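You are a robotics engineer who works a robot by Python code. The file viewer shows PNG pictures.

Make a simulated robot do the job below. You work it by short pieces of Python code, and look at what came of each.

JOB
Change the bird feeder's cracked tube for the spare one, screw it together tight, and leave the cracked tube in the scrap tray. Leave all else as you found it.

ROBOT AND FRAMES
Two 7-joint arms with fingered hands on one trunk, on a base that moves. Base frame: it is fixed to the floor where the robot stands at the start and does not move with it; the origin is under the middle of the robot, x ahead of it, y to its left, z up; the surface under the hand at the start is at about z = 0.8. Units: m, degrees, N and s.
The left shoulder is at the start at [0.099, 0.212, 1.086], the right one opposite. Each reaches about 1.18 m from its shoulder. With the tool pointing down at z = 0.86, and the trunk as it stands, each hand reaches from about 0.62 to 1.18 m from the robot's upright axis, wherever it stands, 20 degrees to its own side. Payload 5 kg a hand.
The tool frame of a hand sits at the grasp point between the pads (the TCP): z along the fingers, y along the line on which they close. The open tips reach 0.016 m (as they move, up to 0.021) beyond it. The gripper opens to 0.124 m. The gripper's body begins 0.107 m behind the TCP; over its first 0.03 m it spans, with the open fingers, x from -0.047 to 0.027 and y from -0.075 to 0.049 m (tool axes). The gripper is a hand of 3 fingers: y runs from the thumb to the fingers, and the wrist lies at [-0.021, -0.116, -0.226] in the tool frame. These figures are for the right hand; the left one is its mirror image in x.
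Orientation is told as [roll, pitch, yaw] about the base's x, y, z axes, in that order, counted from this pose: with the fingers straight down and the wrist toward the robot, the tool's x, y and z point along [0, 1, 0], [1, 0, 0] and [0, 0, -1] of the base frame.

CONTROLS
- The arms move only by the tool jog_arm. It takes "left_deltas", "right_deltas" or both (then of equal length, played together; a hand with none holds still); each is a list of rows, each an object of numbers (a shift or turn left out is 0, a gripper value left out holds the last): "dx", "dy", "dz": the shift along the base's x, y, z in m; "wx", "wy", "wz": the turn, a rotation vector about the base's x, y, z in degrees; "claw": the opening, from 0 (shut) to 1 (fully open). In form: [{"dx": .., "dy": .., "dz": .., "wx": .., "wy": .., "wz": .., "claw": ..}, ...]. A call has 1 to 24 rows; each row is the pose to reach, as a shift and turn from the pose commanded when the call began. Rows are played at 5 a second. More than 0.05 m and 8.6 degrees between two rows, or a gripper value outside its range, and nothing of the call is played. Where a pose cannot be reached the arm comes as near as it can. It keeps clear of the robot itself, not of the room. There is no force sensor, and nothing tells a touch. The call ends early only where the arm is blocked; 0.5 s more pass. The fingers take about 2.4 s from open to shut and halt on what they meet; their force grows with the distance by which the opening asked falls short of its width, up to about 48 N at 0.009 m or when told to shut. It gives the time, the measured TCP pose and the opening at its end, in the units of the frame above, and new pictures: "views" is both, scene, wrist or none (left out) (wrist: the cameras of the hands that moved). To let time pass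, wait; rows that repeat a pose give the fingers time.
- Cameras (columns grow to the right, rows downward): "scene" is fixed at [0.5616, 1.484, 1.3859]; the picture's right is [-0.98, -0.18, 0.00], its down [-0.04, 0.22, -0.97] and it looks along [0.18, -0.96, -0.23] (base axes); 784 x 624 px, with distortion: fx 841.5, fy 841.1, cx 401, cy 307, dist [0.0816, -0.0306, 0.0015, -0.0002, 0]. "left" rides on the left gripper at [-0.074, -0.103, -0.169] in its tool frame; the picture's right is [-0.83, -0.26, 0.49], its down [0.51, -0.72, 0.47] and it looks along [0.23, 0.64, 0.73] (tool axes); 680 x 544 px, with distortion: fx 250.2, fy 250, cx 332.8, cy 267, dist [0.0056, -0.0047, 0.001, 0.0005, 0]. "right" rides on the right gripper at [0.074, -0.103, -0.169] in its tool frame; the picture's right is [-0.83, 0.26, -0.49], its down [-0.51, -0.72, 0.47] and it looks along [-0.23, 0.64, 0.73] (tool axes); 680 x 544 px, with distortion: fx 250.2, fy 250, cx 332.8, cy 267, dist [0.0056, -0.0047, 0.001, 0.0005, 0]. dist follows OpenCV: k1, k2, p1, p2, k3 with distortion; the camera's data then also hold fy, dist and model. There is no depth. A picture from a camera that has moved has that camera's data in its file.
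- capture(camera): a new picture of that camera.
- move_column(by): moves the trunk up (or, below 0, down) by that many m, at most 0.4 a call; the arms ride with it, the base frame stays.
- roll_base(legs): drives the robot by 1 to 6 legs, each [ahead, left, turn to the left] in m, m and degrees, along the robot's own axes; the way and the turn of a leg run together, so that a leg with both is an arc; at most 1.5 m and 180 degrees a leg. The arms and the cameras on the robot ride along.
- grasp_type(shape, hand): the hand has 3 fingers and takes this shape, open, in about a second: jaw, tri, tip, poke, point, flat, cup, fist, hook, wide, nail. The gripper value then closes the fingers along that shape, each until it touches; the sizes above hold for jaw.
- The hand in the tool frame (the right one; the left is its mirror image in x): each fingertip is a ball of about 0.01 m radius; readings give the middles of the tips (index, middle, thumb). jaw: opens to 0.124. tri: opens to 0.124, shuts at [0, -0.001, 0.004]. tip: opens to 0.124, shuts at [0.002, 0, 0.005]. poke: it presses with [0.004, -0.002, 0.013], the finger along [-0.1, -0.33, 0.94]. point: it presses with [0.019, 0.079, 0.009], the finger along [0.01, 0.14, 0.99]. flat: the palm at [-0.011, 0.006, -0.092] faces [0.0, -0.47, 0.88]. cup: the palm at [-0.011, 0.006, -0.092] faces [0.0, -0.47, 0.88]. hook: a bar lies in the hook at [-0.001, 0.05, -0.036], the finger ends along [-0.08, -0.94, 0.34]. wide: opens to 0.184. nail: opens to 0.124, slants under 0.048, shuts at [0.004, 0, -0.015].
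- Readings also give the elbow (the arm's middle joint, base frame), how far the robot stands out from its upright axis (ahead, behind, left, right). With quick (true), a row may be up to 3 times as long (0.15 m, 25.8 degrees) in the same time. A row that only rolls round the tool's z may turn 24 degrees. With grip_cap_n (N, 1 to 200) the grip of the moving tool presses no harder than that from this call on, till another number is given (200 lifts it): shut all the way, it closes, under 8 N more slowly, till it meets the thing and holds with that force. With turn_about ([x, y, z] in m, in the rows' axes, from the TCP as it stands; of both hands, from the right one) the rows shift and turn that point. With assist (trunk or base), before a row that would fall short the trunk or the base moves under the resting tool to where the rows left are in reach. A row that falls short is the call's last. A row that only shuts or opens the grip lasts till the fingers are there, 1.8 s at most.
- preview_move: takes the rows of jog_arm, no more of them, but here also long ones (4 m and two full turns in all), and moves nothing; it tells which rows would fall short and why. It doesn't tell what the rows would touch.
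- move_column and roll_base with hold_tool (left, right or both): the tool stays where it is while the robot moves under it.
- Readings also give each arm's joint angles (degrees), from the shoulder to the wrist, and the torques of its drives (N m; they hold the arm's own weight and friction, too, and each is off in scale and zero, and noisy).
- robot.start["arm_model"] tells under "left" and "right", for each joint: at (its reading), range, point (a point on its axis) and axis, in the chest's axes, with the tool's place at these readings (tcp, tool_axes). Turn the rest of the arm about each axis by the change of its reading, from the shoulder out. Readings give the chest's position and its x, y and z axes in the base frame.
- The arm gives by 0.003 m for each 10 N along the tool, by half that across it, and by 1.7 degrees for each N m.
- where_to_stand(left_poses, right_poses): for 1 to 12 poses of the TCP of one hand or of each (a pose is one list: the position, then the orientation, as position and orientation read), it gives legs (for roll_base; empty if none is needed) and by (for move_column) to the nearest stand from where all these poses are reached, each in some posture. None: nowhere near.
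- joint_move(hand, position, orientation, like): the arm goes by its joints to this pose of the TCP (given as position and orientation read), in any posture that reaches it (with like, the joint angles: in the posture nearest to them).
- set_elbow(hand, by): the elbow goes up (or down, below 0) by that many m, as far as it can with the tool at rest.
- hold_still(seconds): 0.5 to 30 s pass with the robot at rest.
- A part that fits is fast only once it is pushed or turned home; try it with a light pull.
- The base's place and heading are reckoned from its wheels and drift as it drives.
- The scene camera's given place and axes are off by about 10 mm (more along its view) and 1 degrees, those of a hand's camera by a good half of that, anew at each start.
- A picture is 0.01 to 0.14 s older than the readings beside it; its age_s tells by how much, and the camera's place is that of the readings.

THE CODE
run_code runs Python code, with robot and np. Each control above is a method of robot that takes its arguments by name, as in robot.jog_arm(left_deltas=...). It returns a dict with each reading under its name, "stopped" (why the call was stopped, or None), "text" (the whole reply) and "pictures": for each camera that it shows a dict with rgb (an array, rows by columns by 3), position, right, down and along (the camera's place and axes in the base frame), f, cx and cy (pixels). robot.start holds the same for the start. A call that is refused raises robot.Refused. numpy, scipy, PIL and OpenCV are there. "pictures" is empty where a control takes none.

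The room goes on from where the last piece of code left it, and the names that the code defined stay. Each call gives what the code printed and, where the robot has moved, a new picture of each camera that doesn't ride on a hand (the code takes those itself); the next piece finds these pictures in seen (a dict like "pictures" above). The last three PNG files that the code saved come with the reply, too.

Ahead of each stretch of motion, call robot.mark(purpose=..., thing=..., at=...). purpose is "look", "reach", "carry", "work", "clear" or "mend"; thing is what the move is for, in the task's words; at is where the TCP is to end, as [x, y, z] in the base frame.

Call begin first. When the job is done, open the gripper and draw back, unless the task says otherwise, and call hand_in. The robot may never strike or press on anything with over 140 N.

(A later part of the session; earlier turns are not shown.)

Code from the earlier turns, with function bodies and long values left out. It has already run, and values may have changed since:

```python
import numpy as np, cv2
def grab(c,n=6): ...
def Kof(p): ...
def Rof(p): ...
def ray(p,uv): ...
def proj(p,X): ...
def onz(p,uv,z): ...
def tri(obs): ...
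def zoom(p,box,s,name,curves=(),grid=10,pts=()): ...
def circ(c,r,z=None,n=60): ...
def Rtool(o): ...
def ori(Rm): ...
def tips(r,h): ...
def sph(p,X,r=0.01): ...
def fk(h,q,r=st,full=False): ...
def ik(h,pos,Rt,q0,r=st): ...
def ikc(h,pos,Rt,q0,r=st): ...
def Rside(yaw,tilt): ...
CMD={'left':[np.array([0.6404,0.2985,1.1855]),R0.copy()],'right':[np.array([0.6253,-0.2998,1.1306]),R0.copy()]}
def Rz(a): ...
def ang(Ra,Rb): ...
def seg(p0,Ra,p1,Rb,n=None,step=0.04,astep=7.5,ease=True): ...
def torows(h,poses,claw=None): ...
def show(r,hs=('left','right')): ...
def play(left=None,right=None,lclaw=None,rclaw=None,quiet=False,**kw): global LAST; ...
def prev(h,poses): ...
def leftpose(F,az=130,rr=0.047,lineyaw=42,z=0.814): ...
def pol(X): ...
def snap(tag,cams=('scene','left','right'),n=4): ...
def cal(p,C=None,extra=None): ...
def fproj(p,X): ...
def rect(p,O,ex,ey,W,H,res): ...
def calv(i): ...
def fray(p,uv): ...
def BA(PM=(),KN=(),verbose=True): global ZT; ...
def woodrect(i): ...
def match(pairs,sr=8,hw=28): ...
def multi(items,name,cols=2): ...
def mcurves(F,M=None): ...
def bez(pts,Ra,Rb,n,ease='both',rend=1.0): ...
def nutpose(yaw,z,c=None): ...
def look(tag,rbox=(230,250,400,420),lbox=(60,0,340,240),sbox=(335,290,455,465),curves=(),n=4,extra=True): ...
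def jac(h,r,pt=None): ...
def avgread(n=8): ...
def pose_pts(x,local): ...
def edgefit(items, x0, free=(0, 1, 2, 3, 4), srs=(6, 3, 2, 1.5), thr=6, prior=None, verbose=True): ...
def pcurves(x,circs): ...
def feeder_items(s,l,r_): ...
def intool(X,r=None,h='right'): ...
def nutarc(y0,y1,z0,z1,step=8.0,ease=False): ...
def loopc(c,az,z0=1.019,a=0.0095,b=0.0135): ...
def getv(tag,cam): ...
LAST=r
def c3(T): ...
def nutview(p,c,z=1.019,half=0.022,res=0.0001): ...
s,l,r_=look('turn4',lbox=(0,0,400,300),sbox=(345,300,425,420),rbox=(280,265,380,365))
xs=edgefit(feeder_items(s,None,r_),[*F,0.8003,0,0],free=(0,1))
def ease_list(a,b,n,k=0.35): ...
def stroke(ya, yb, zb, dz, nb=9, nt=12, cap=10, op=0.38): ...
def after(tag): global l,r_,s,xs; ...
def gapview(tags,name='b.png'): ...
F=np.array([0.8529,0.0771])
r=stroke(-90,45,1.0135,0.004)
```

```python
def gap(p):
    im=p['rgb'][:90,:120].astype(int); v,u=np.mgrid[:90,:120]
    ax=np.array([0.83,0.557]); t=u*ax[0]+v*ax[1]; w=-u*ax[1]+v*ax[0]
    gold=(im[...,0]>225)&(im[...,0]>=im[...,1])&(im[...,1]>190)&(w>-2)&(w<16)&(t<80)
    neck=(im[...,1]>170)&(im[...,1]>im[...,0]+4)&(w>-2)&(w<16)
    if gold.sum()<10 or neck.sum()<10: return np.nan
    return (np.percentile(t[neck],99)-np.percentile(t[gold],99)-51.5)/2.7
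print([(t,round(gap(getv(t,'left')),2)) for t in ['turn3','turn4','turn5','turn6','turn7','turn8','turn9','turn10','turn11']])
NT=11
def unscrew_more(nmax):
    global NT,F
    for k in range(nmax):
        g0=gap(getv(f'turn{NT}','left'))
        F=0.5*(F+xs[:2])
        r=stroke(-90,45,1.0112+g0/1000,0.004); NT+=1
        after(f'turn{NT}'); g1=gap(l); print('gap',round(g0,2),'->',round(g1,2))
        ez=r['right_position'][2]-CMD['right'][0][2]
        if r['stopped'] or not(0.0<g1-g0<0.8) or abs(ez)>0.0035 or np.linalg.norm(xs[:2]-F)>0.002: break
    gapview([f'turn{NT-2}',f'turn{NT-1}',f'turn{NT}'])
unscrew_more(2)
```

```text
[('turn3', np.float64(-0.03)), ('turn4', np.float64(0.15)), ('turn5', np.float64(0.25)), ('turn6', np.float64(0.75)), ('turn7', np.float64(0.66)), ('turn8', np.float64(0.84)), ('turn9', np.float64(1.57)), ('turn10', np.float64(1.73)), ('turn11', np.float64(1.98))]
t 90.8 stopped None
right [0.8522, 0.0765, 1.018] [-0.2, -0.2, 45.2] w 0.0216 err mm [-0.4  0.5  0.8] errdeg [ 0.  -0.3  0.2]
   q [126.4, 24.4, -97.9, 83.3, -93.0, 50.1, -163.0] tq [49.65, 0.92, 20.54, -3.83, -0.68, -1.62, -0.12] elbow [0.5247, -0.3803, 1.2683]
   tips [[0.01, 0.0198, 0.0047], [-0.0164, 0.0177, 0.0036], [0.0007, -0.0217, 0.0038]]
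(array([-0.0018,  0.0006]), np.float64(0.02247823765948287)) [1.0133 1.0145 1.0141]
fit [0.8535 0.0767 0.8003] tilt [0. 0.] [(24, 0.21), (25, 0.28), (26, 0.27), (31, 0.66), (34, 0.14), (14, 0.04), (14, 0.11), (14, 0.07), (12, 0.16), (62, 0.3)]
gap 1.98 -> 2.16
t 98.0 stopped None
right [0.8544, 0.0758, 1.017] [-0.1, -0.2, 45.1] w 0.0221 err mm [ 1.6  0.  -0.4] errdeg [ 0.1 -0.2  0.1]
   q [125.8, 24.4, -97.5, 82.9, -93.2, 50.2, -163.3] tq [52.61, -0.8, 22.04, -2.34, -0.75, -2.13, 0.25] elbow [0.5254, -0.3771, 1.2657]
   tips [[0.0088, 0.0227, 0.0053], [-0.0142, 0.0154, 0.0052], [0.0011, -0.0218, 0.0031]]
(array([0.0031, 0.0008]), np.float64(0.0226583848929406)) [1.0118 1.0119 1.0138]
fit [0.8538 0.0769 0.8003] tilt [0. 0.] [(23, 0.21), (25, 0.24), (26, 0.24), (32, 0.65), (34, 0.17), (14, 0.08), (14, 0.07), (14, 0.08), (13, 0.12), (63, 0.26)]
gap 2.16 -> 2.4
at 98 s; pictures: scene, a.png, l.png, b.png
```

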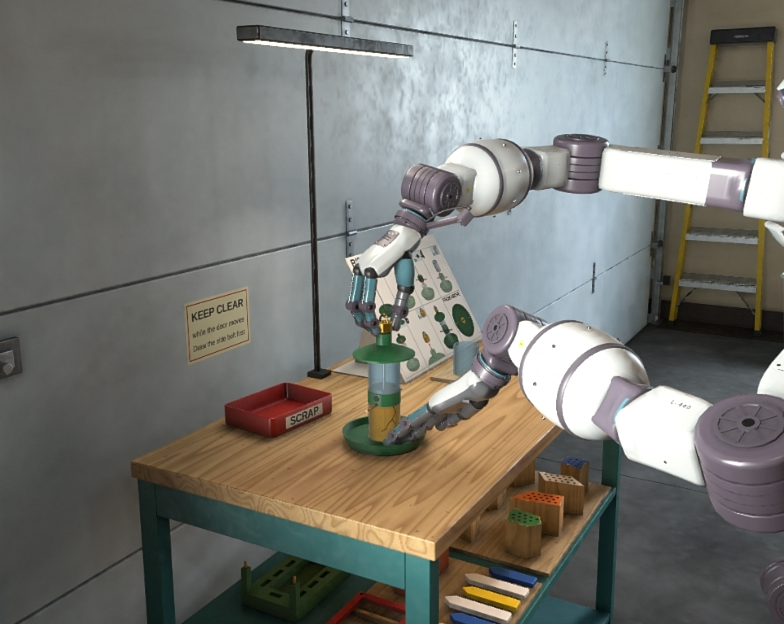

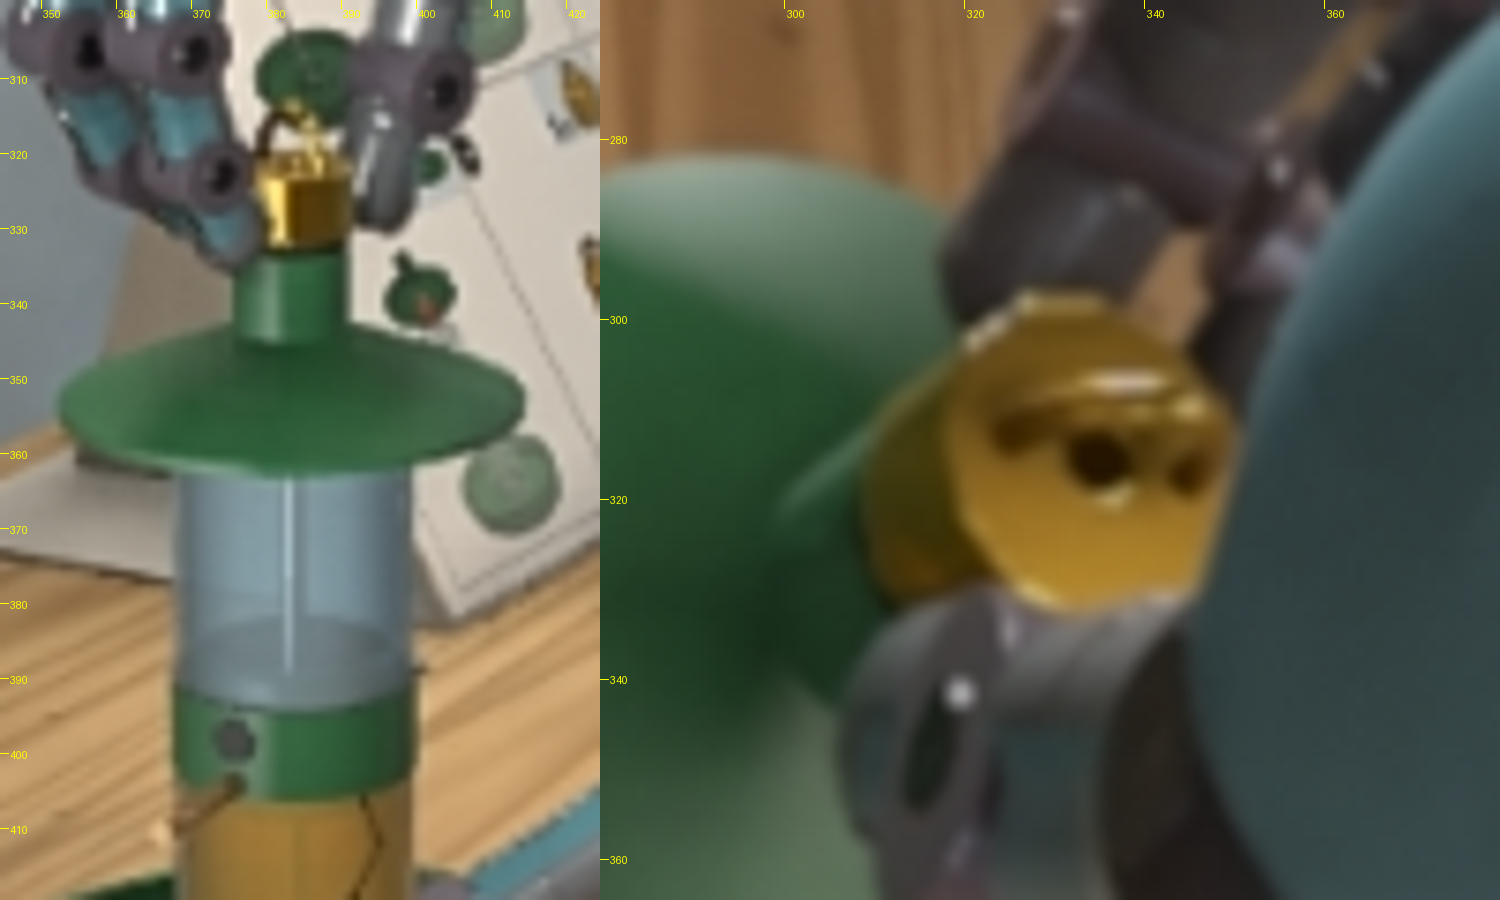

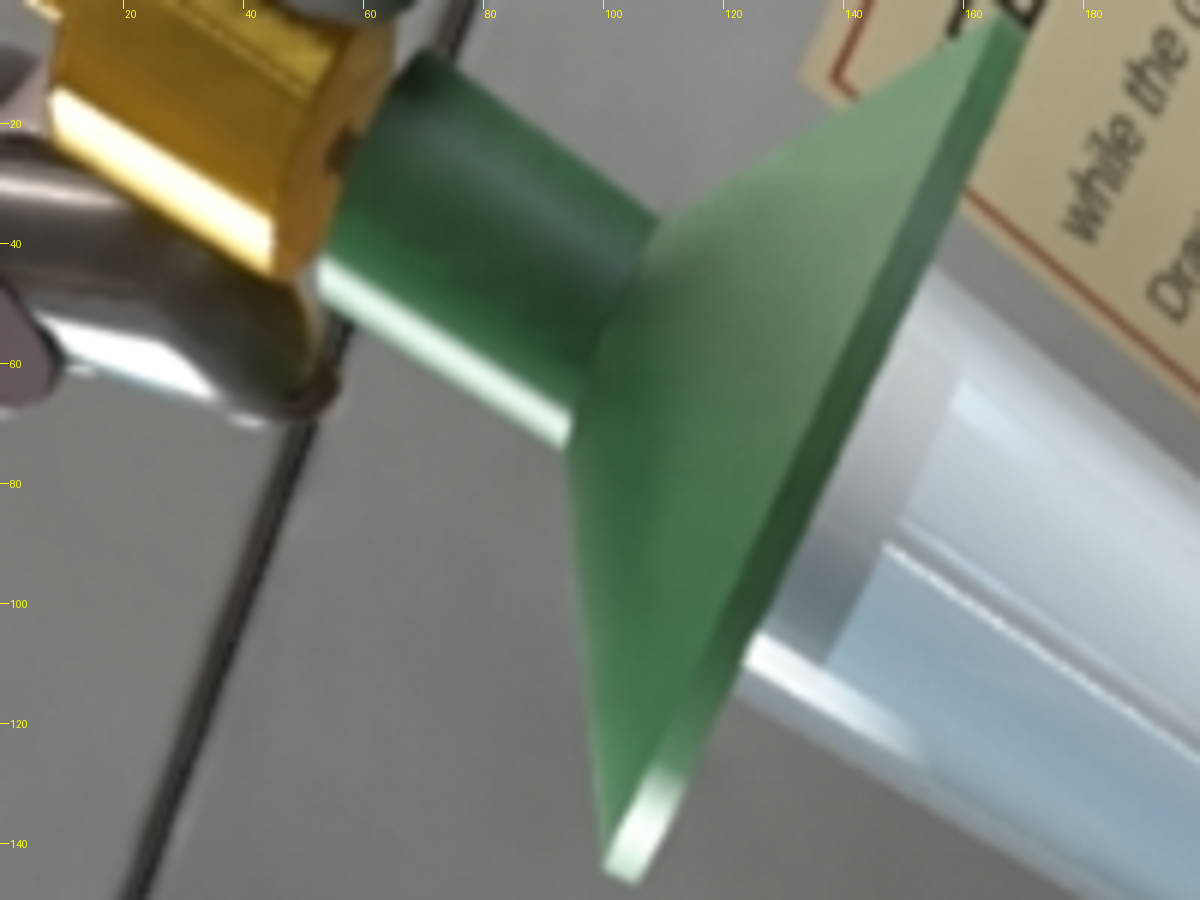

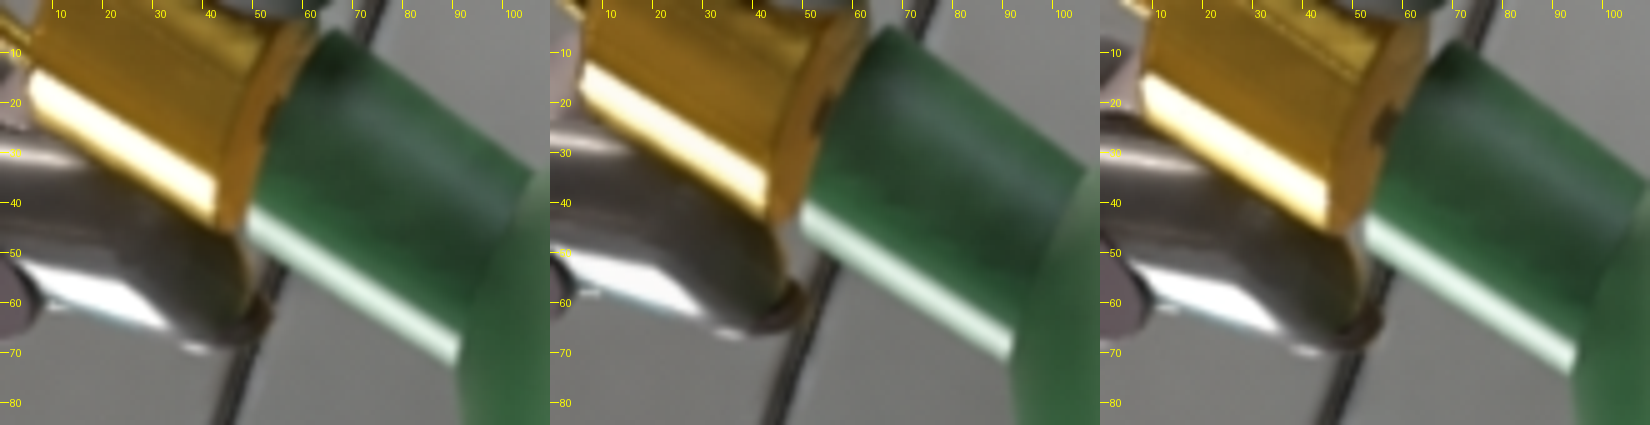

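```python
import time; t0=time.time()
unscrew_more(3)
print(time.time()-t0)
```

```text
t 105.1 stopped None
right [0.8547, 0.0755, 1.0173] [-0.1, -0.1, 45.2] w 0.0221 err mm [ 1.6 -0.3 -0.3] errdeg [ 0.  -0.1  0.2]
   q [126.5, 24.2, -98.1, 82.8, -92.6, 50.0, -163.4] tq [51.28, 0.0, 21.98, -2.23, -0.2, -1.85, 0.07] elbow [0.5279, -0.3727, 1.2687]
   tips [[0.0099, 0.0205, 0.0061], [-0.0148, 0.0171, 0.0046], [-0.0004, -0.0224, 0.0026]]
(array([0.0001, 0.0002]), np.float64(0.0225686100193858)) [1.0112 1.0128 1.0147]
fit [0.8541 0.0774 0.8003] tilt [0. 0.] [(23, 0.16), (25, 0.27), (23, 0.26), (32, 0.64), (33, 0.13), (13, 0.28), (14, 0.16), (14, 0.12), (12, 0.13), (67, 0.35)]
gap 2.4 -> 2.79
t 112.0 stopped None
right [0.8552, 0.0753, 1.0175] [-0.1, -0.2, 45.2] w 0.0189 err mm [ 1.9 -0.7 -0.5] errdeg [ 0.1 -0.2  0.2]
   q [126.7, 24.3, -97.8, 82.9, -92.7, 50.3, -163.4] tq [52.79, 0.07, 22.52, -1.61, 0.18, -1.64, 0.07] elbow [0.5264, -0.3749, 1.2653]
   tips [[0.0093, 0.0212, 0.0061], [-0.0169, 0.0161, 0.0044], [-0.0004, -0.0224, 0.0026]]
(array([-0.0003,  0.0004]), np.float64(0.022847580787656353)) [1.0115 1.0132 1.0148]
fit [0.8545 0.0779 0.8003] tilt [0. 0.] [(24, 0.15), (25, 0.21), (24, 0.29), (31, 0.78), (34, 0.19), (14, 0.15), (14, 0.24), (14, 0.14), (10, 0.32), (64, 0.26)]
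gap 2.79 -> 3.09
t 119.1 stopped None
right [0.8536, 0.0767, 1.0186] [-0.3, 0.0, 45.4] w 0.0201 err mm [-0.   0.3  0.3] errdeg [-0.2 -0.2  0.4]
   q [125.5, 24.2, -96.6, 82.7, -93.5, 51.2, -163.7] tq [48.74, 1.28, 19.64, -3.47, -0.6, -1.21, 0.0] elbow [0.5244, -0.3733, 1.262]
   tips [[0.0086, 0.0207, 0.0058], [-0.0151, 0.0191, 0.0045], [-0.0006, -0.0214, 0.0046]]
(array([-0.002,  0.001]), np.float64(0.022396828470932356)) [1.0128 1.0142 1.014 ]
fit [0.8551 0.0771 0.8003] tilt [0. 0.] [(24, 0.29), (24, 0.29), (24, 0.12), (31, 0.41), (34, 0.25), (13, 0.04), (14, 0.14), (14, 0.04), (13, 0.39), (65, 0.32)]
gap 3.09 -> 7.18
75.49452018737793
at 119 s; pictures: scene, a.png, l.png, b.png
```

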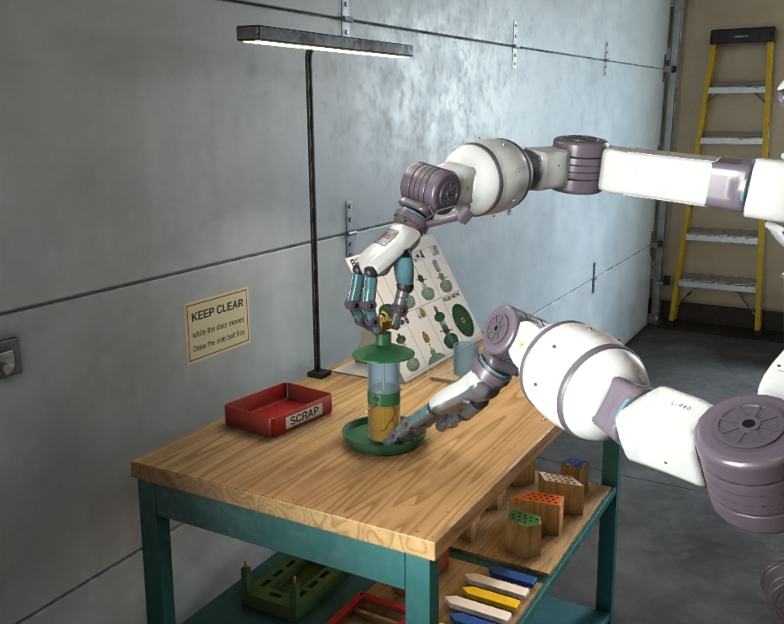

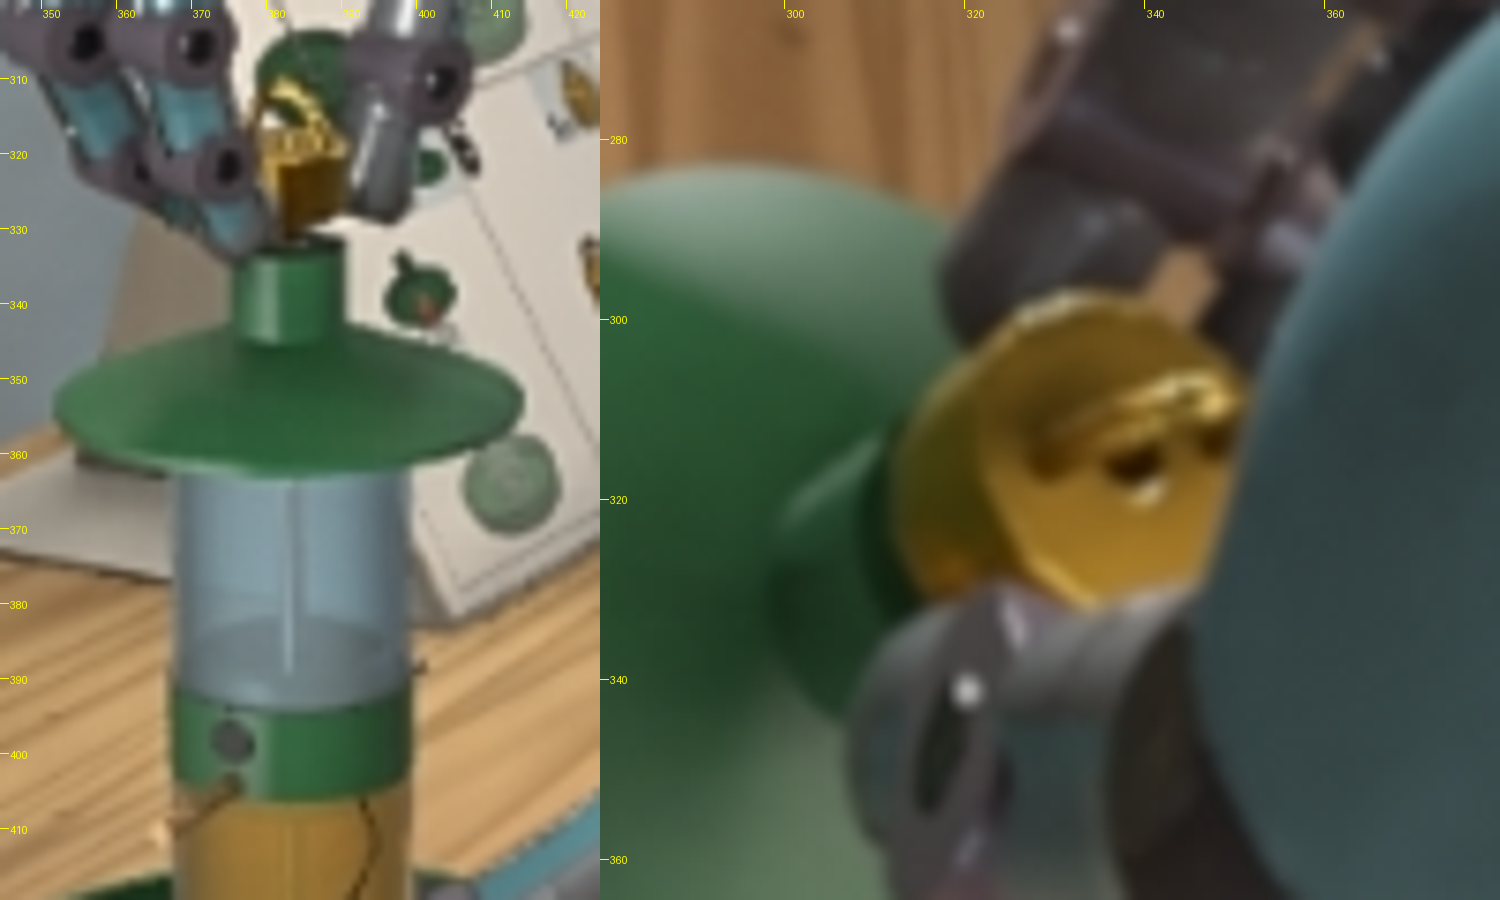

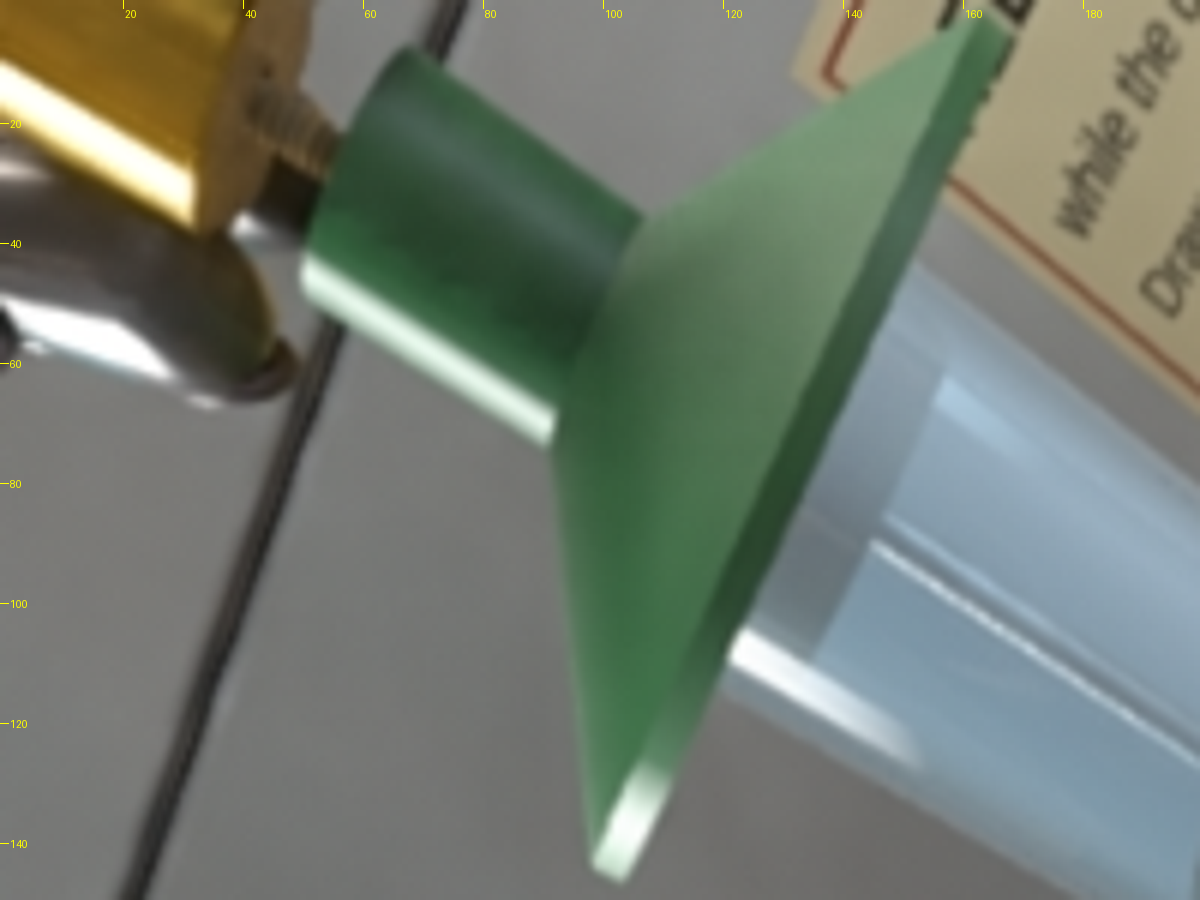

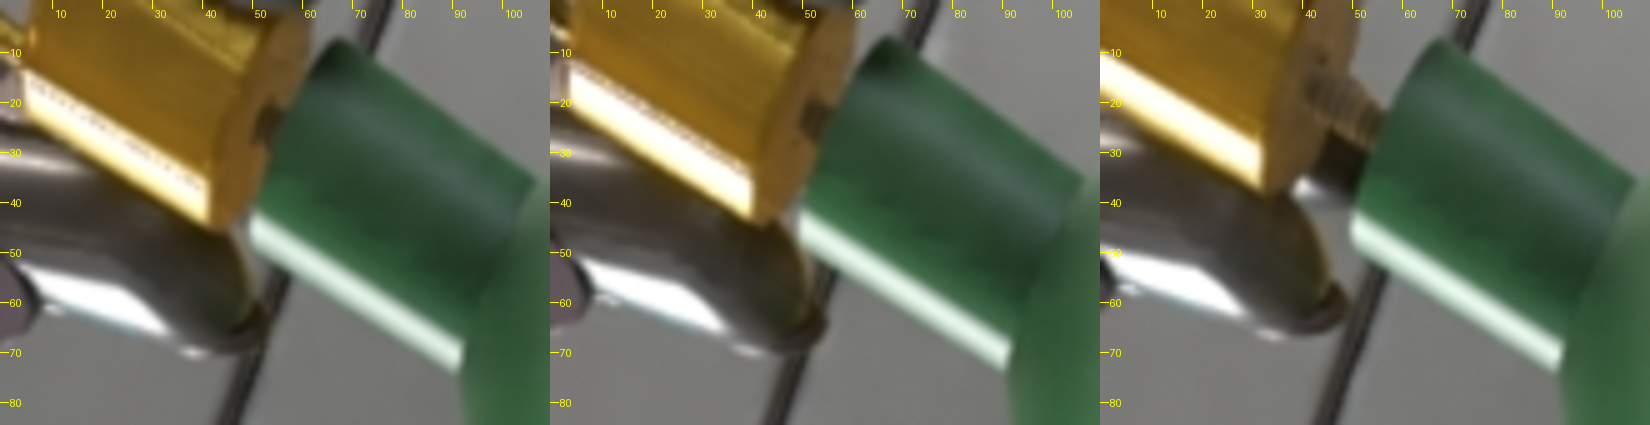

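```python
p0,Rr=CMD['right']
robot.mark(purpose='carry',thing='cap nut, lay it aside on the table',at=[0.925,-0.075,0.815])
Rp=[(p0+[0,0,d],Rr) for d in (0.003,0.008,0.015,0.025,0.035)]
r=play(right=Rp,grip_cap_n=8)
s,l,r_=look('nutoff',lbox=(0,0,200,150),sbox=(345,270,425,370),rbox=(260,265,380,385))
print(c3(np.array(LAST['right_fingertips'])),tips(LAST,'right'))
for nm,uv in [('NL',(270.5,418)),('FL',(224.5,404.5)),('FR',(286,382)),('NR',(331,393.5))]:
    print(nm,tri([(calv(0),uv),(calv(4),{'NL':(175,260),'FL':(178,200),'FR':(269,214),'NR':(275,263)}[nm])]))
```

```text
t 121.2 stopped None
right [0.8544, 0.076, 1.0526] [-0.1, 0.1, 45.1] w 0.0197 err mm [ 0.8 -0.4 -0.7] errdeg [-0.1 -0.   0.1]
   q [128.3, 24.1, -96.0, 82.2, -90.8, 53.1, -164.3] tq [48.63, -0.08, 19.62, -2.89, -0.25, -1.39, 0.02] elbow [0.5226, -0.3739, 1.2811]
   tips [[0.0086, 0.0207, 0.0058], [-0.0163, 0.0183, 0.0039], [-0.0006, -0.0214, 0.0046]]
(array([-0.0021,  0.001 ]), np.float64(0.0224231297538762)) [[0.8629 0.0967 1.0467]
 [0.8789 0.0774 1.0487]
 [0.8397 0.0604 1.048 ]]
NL (array([1.0558, 0.1008, 0.8407]), [array([0.5, 0.2]), array([-0.4, -0.6])])
FL (array([1.1649, 0.045 , 0.8401]), [array([0.3, 0.2]), array([-0.2, -0.3])])
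FR (array([ 1.0928, -0.1053,  0.8387]), [array([0.3, 0.1]), array([-0.2, -0.3])])
NR (array([ 0.9845, -0.0479,  0.8403]), [array([-0.2, -0. ]), array([0.1, 0.2])])
at 121 s; pictures: scene, a.png, l.png
```

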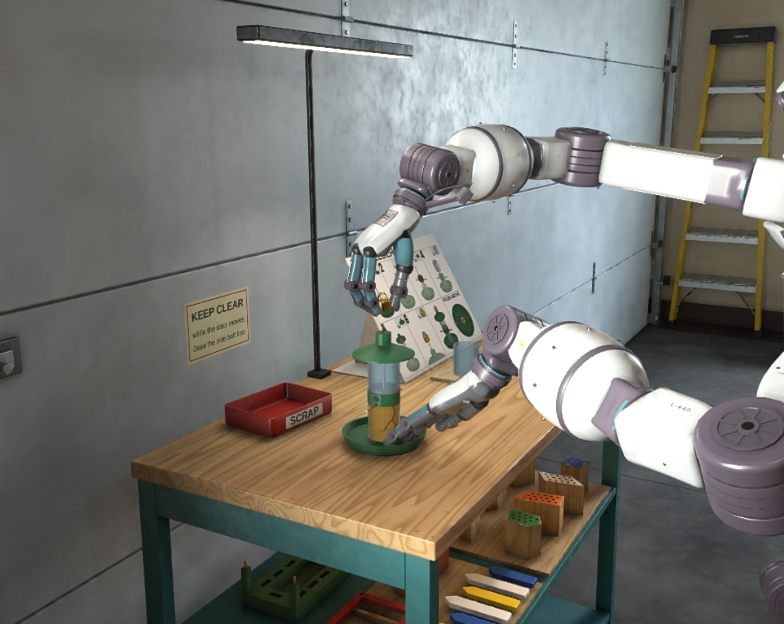

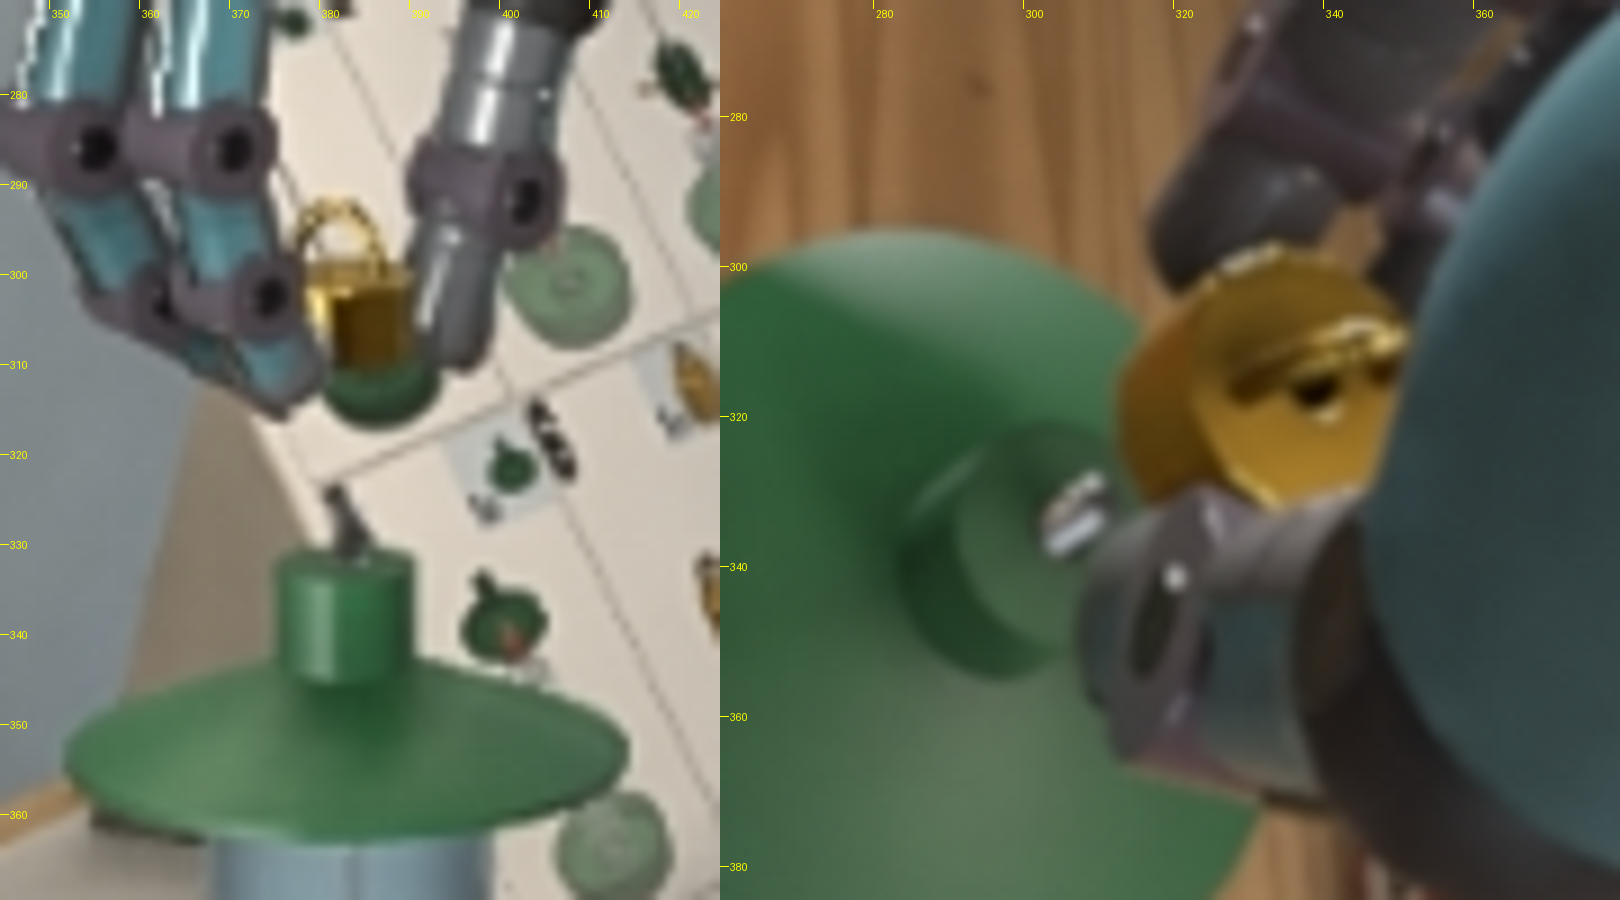

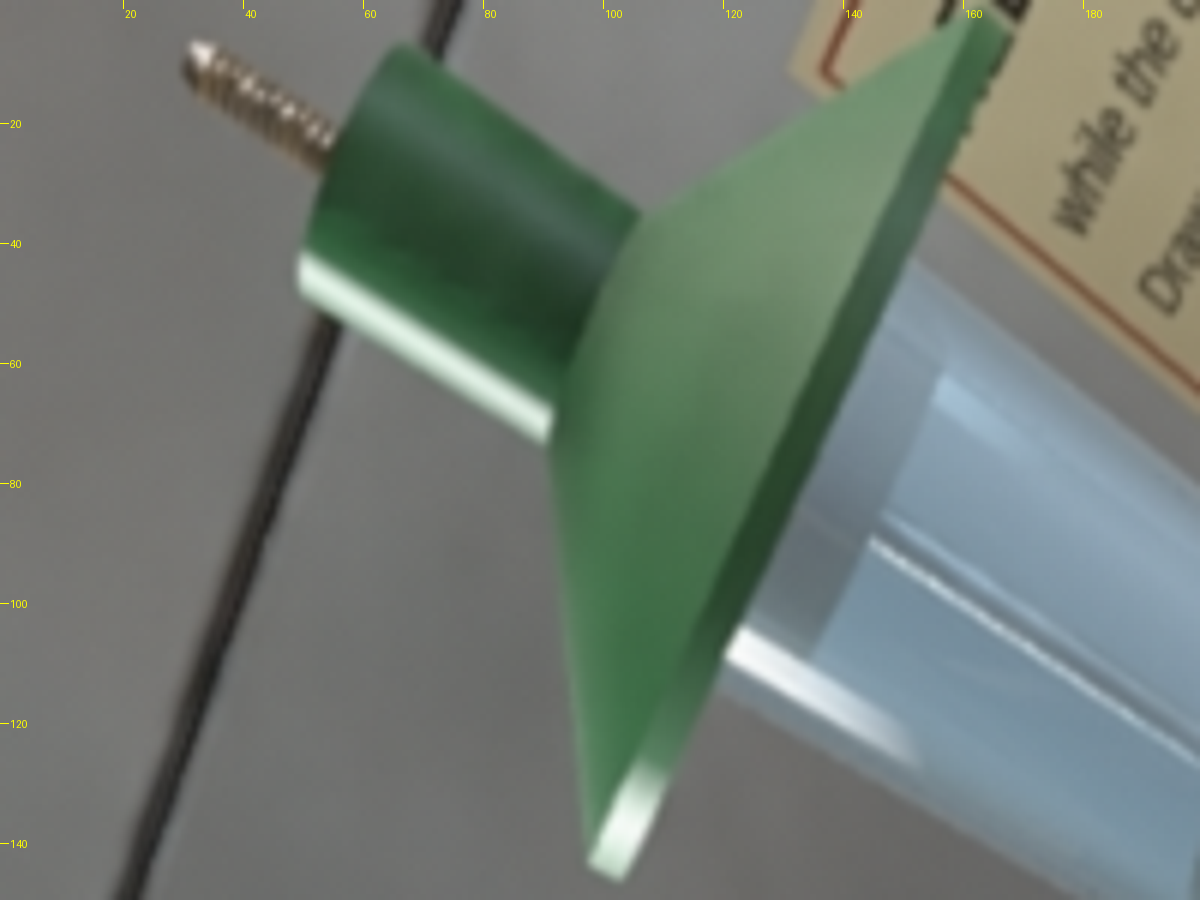

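```python
NUTSITE=np.array([0.905,-0.088])
p0,Rr=CMD['right']; R1=Rtool([0,0,30])
pe=np.array([*NUTSITE,0.8160])
Rp=bez([p0,[0.885,-0.05,1.06],[*NUTSITE,1.03],[*NUTSITE,0.88],pe],Rr,R1,18,rend=0.6)
print(np.array([p for p,_ in Rp]).round(3)); 
r=play(right=Rp)
s,l,r_=look('nutdown',lbox=(250,0,450,150),sbox=(325,340,405,420),rbox=(260,265,380,385))
print(tips(LAST,'right'))
```

```text
[[ 0.855  0.072  1.054]
 [ 0.858  0.06   1.054]
 [ 0.863  0.042  1.054]
 [ 0.868  0.021  1.053]
 [ 0.875 -0.001  1.049]
 [ 0.881 -0.023  1.041]
 [ 0.887 -0.041  1.028]
 [ 0.892 -0.056  1.011]
 [ 0.897 -0.068  0.988]
 [ 0.9   -0.077  0.961]
 [ 0.902 -0.082  0.933]
 [ 0.904 -0.085  0.904]
 [ 0.904 -0.087  0.877]
 [ 0.905 -0.088  0.855]
 [ 0.905 -0.088  0.837]
 [ 0.905 -0.088  0.825]
 [ 0.905 -0.088  0.818]
 [ 0.905 -0.088  0.816]]
t 125.3 stopped None
right [0.9057, -0.0882, 0.8158] [-0.3, -0.1, 29.9] w 0.0224 err mm [ 0.7 -0.2 -0.2] errdeg [-0.2 -0.2 -0.1]
   q [114.2, 32.6, -103.9, 77.6, -106.1, 38.1, -155.1] tq [48.21, 1.0, 18.16, -0.14, -0.29, -1.28, 0.02] elbow [0.4931, -0.4427, 1.1697]
   tips [[0.0078, 0.0204, 0.005], [-0.0163, 0.0183, 0.0039], [0.0012, -0.0215, 0.0037]]
[[ 0.9195 -0.0713  0.8108]
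 [ 0.9297 -0.0932  0.812 ]
 [ 0.8865 -0.0979  0.8121]]
at 125 s; pictures: scene, a.png, l.png
```

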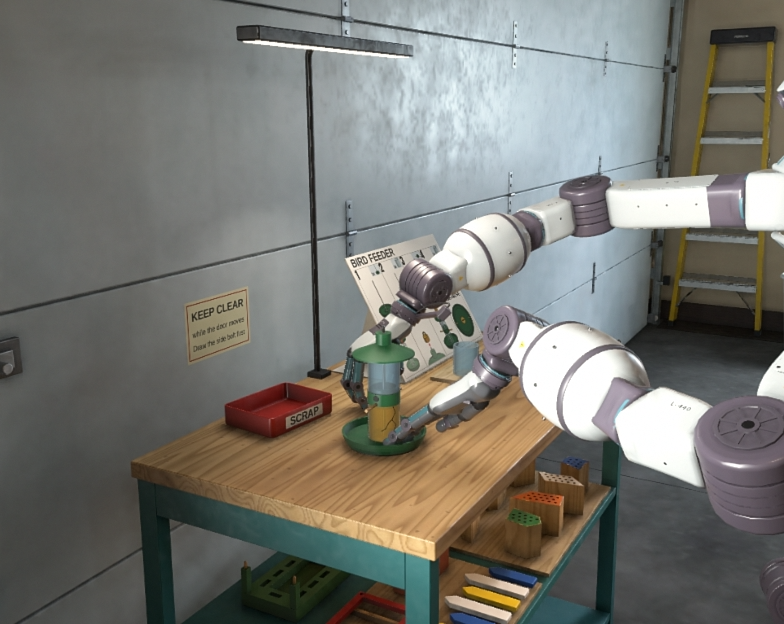

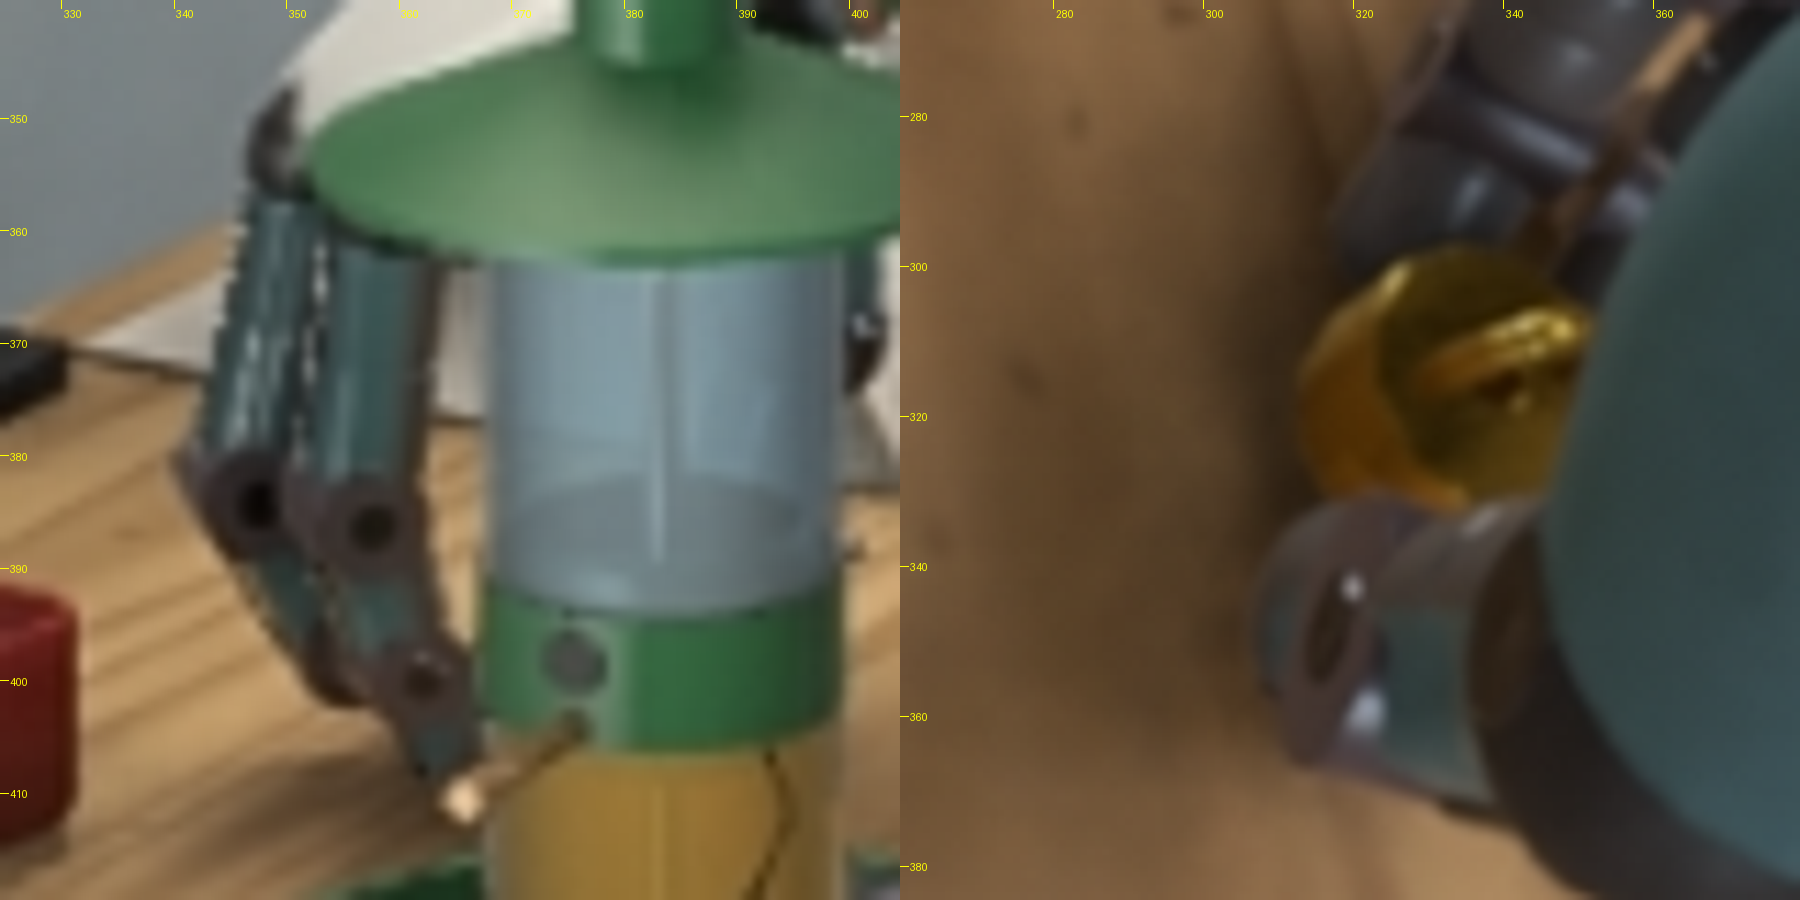

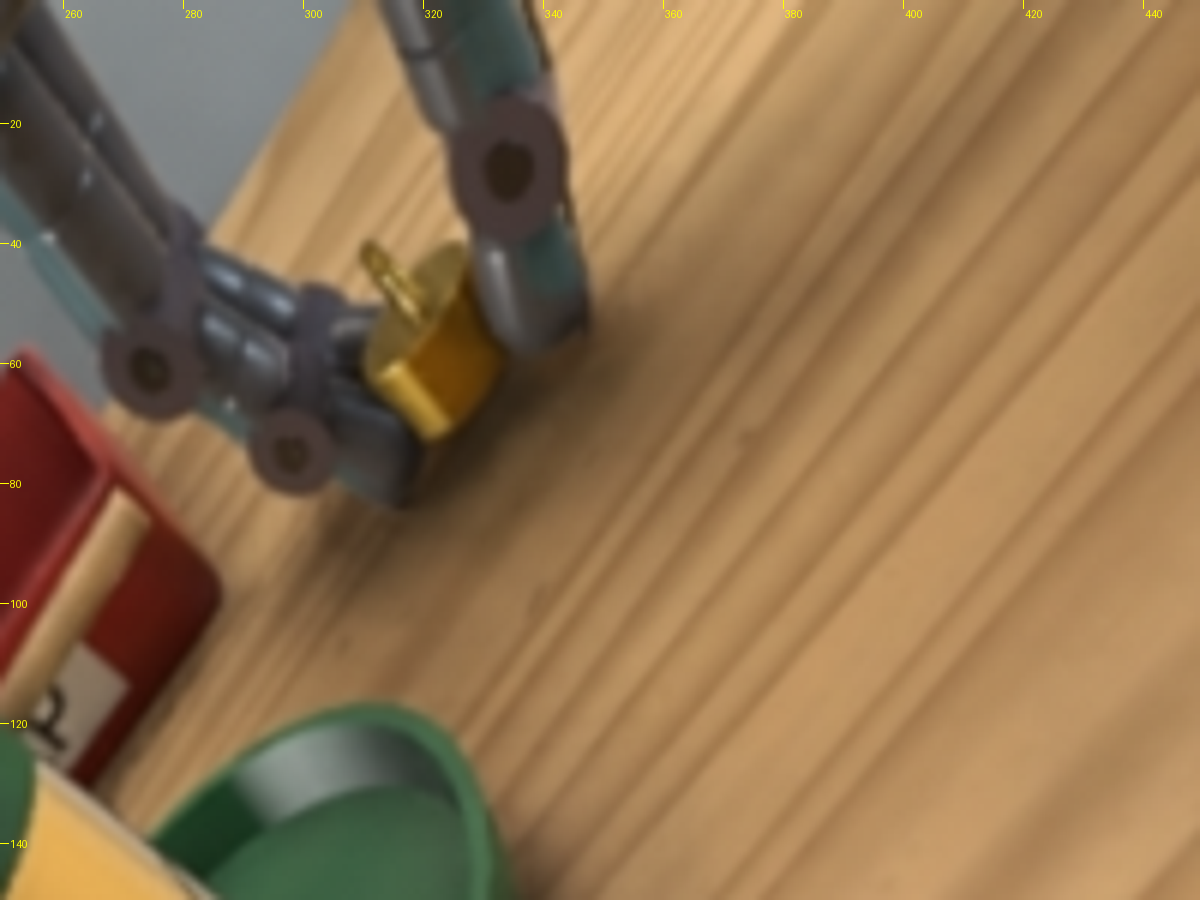

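```python
p0,Rr=CMD['right']
F=np.array([0.8551,0.0772]); NO=np.array([0.0005,0.0012,0])
robot.mark(purpose='clear',thing='cap nut',at=[*map(float,NUTSITE),0.86])
r=play(right=[(p0+[0,0,-0.0005],Rr),(p0+[0,0,-0.0005],Rr),(p0+[0,0,0.002],Rr),(p0+[0,0,0.02],Rr),(p0+[0,0,0.05],Rr)],rclaw=[0.24,0.32,0.38,0.38,0.38])
s,l,r_=look('nutleft',lbox=(250,0,450,150),sbox=(325,340,405,420),rbox=(240,265,380,405))
```

```text
t 128.1 stopped None
right [0.9054, -0.09, 0.8655] [-0.3, -0.1, 29.9] w 0.0473 err mm [ 0.4 -2.  -0.5] errdeg [-0.2 -0.2 -0.1]
   q [117.1, 33.8, -102.5, 79.6, -104.0, 41.4, -155.9] tq [47.27, -0.41, 18.81, -0.76, -0.22, -1.18, -0.03] elbow [0.4947, -0.4485, 1.191]
   tips [[0.0095, 0.0323, 0.0044], [-0.0155, 0.0326, 0.0054], [0.0007, -0.0349, 0.0025]]
at 128 s; pictures: scene, a.png, l.png
```

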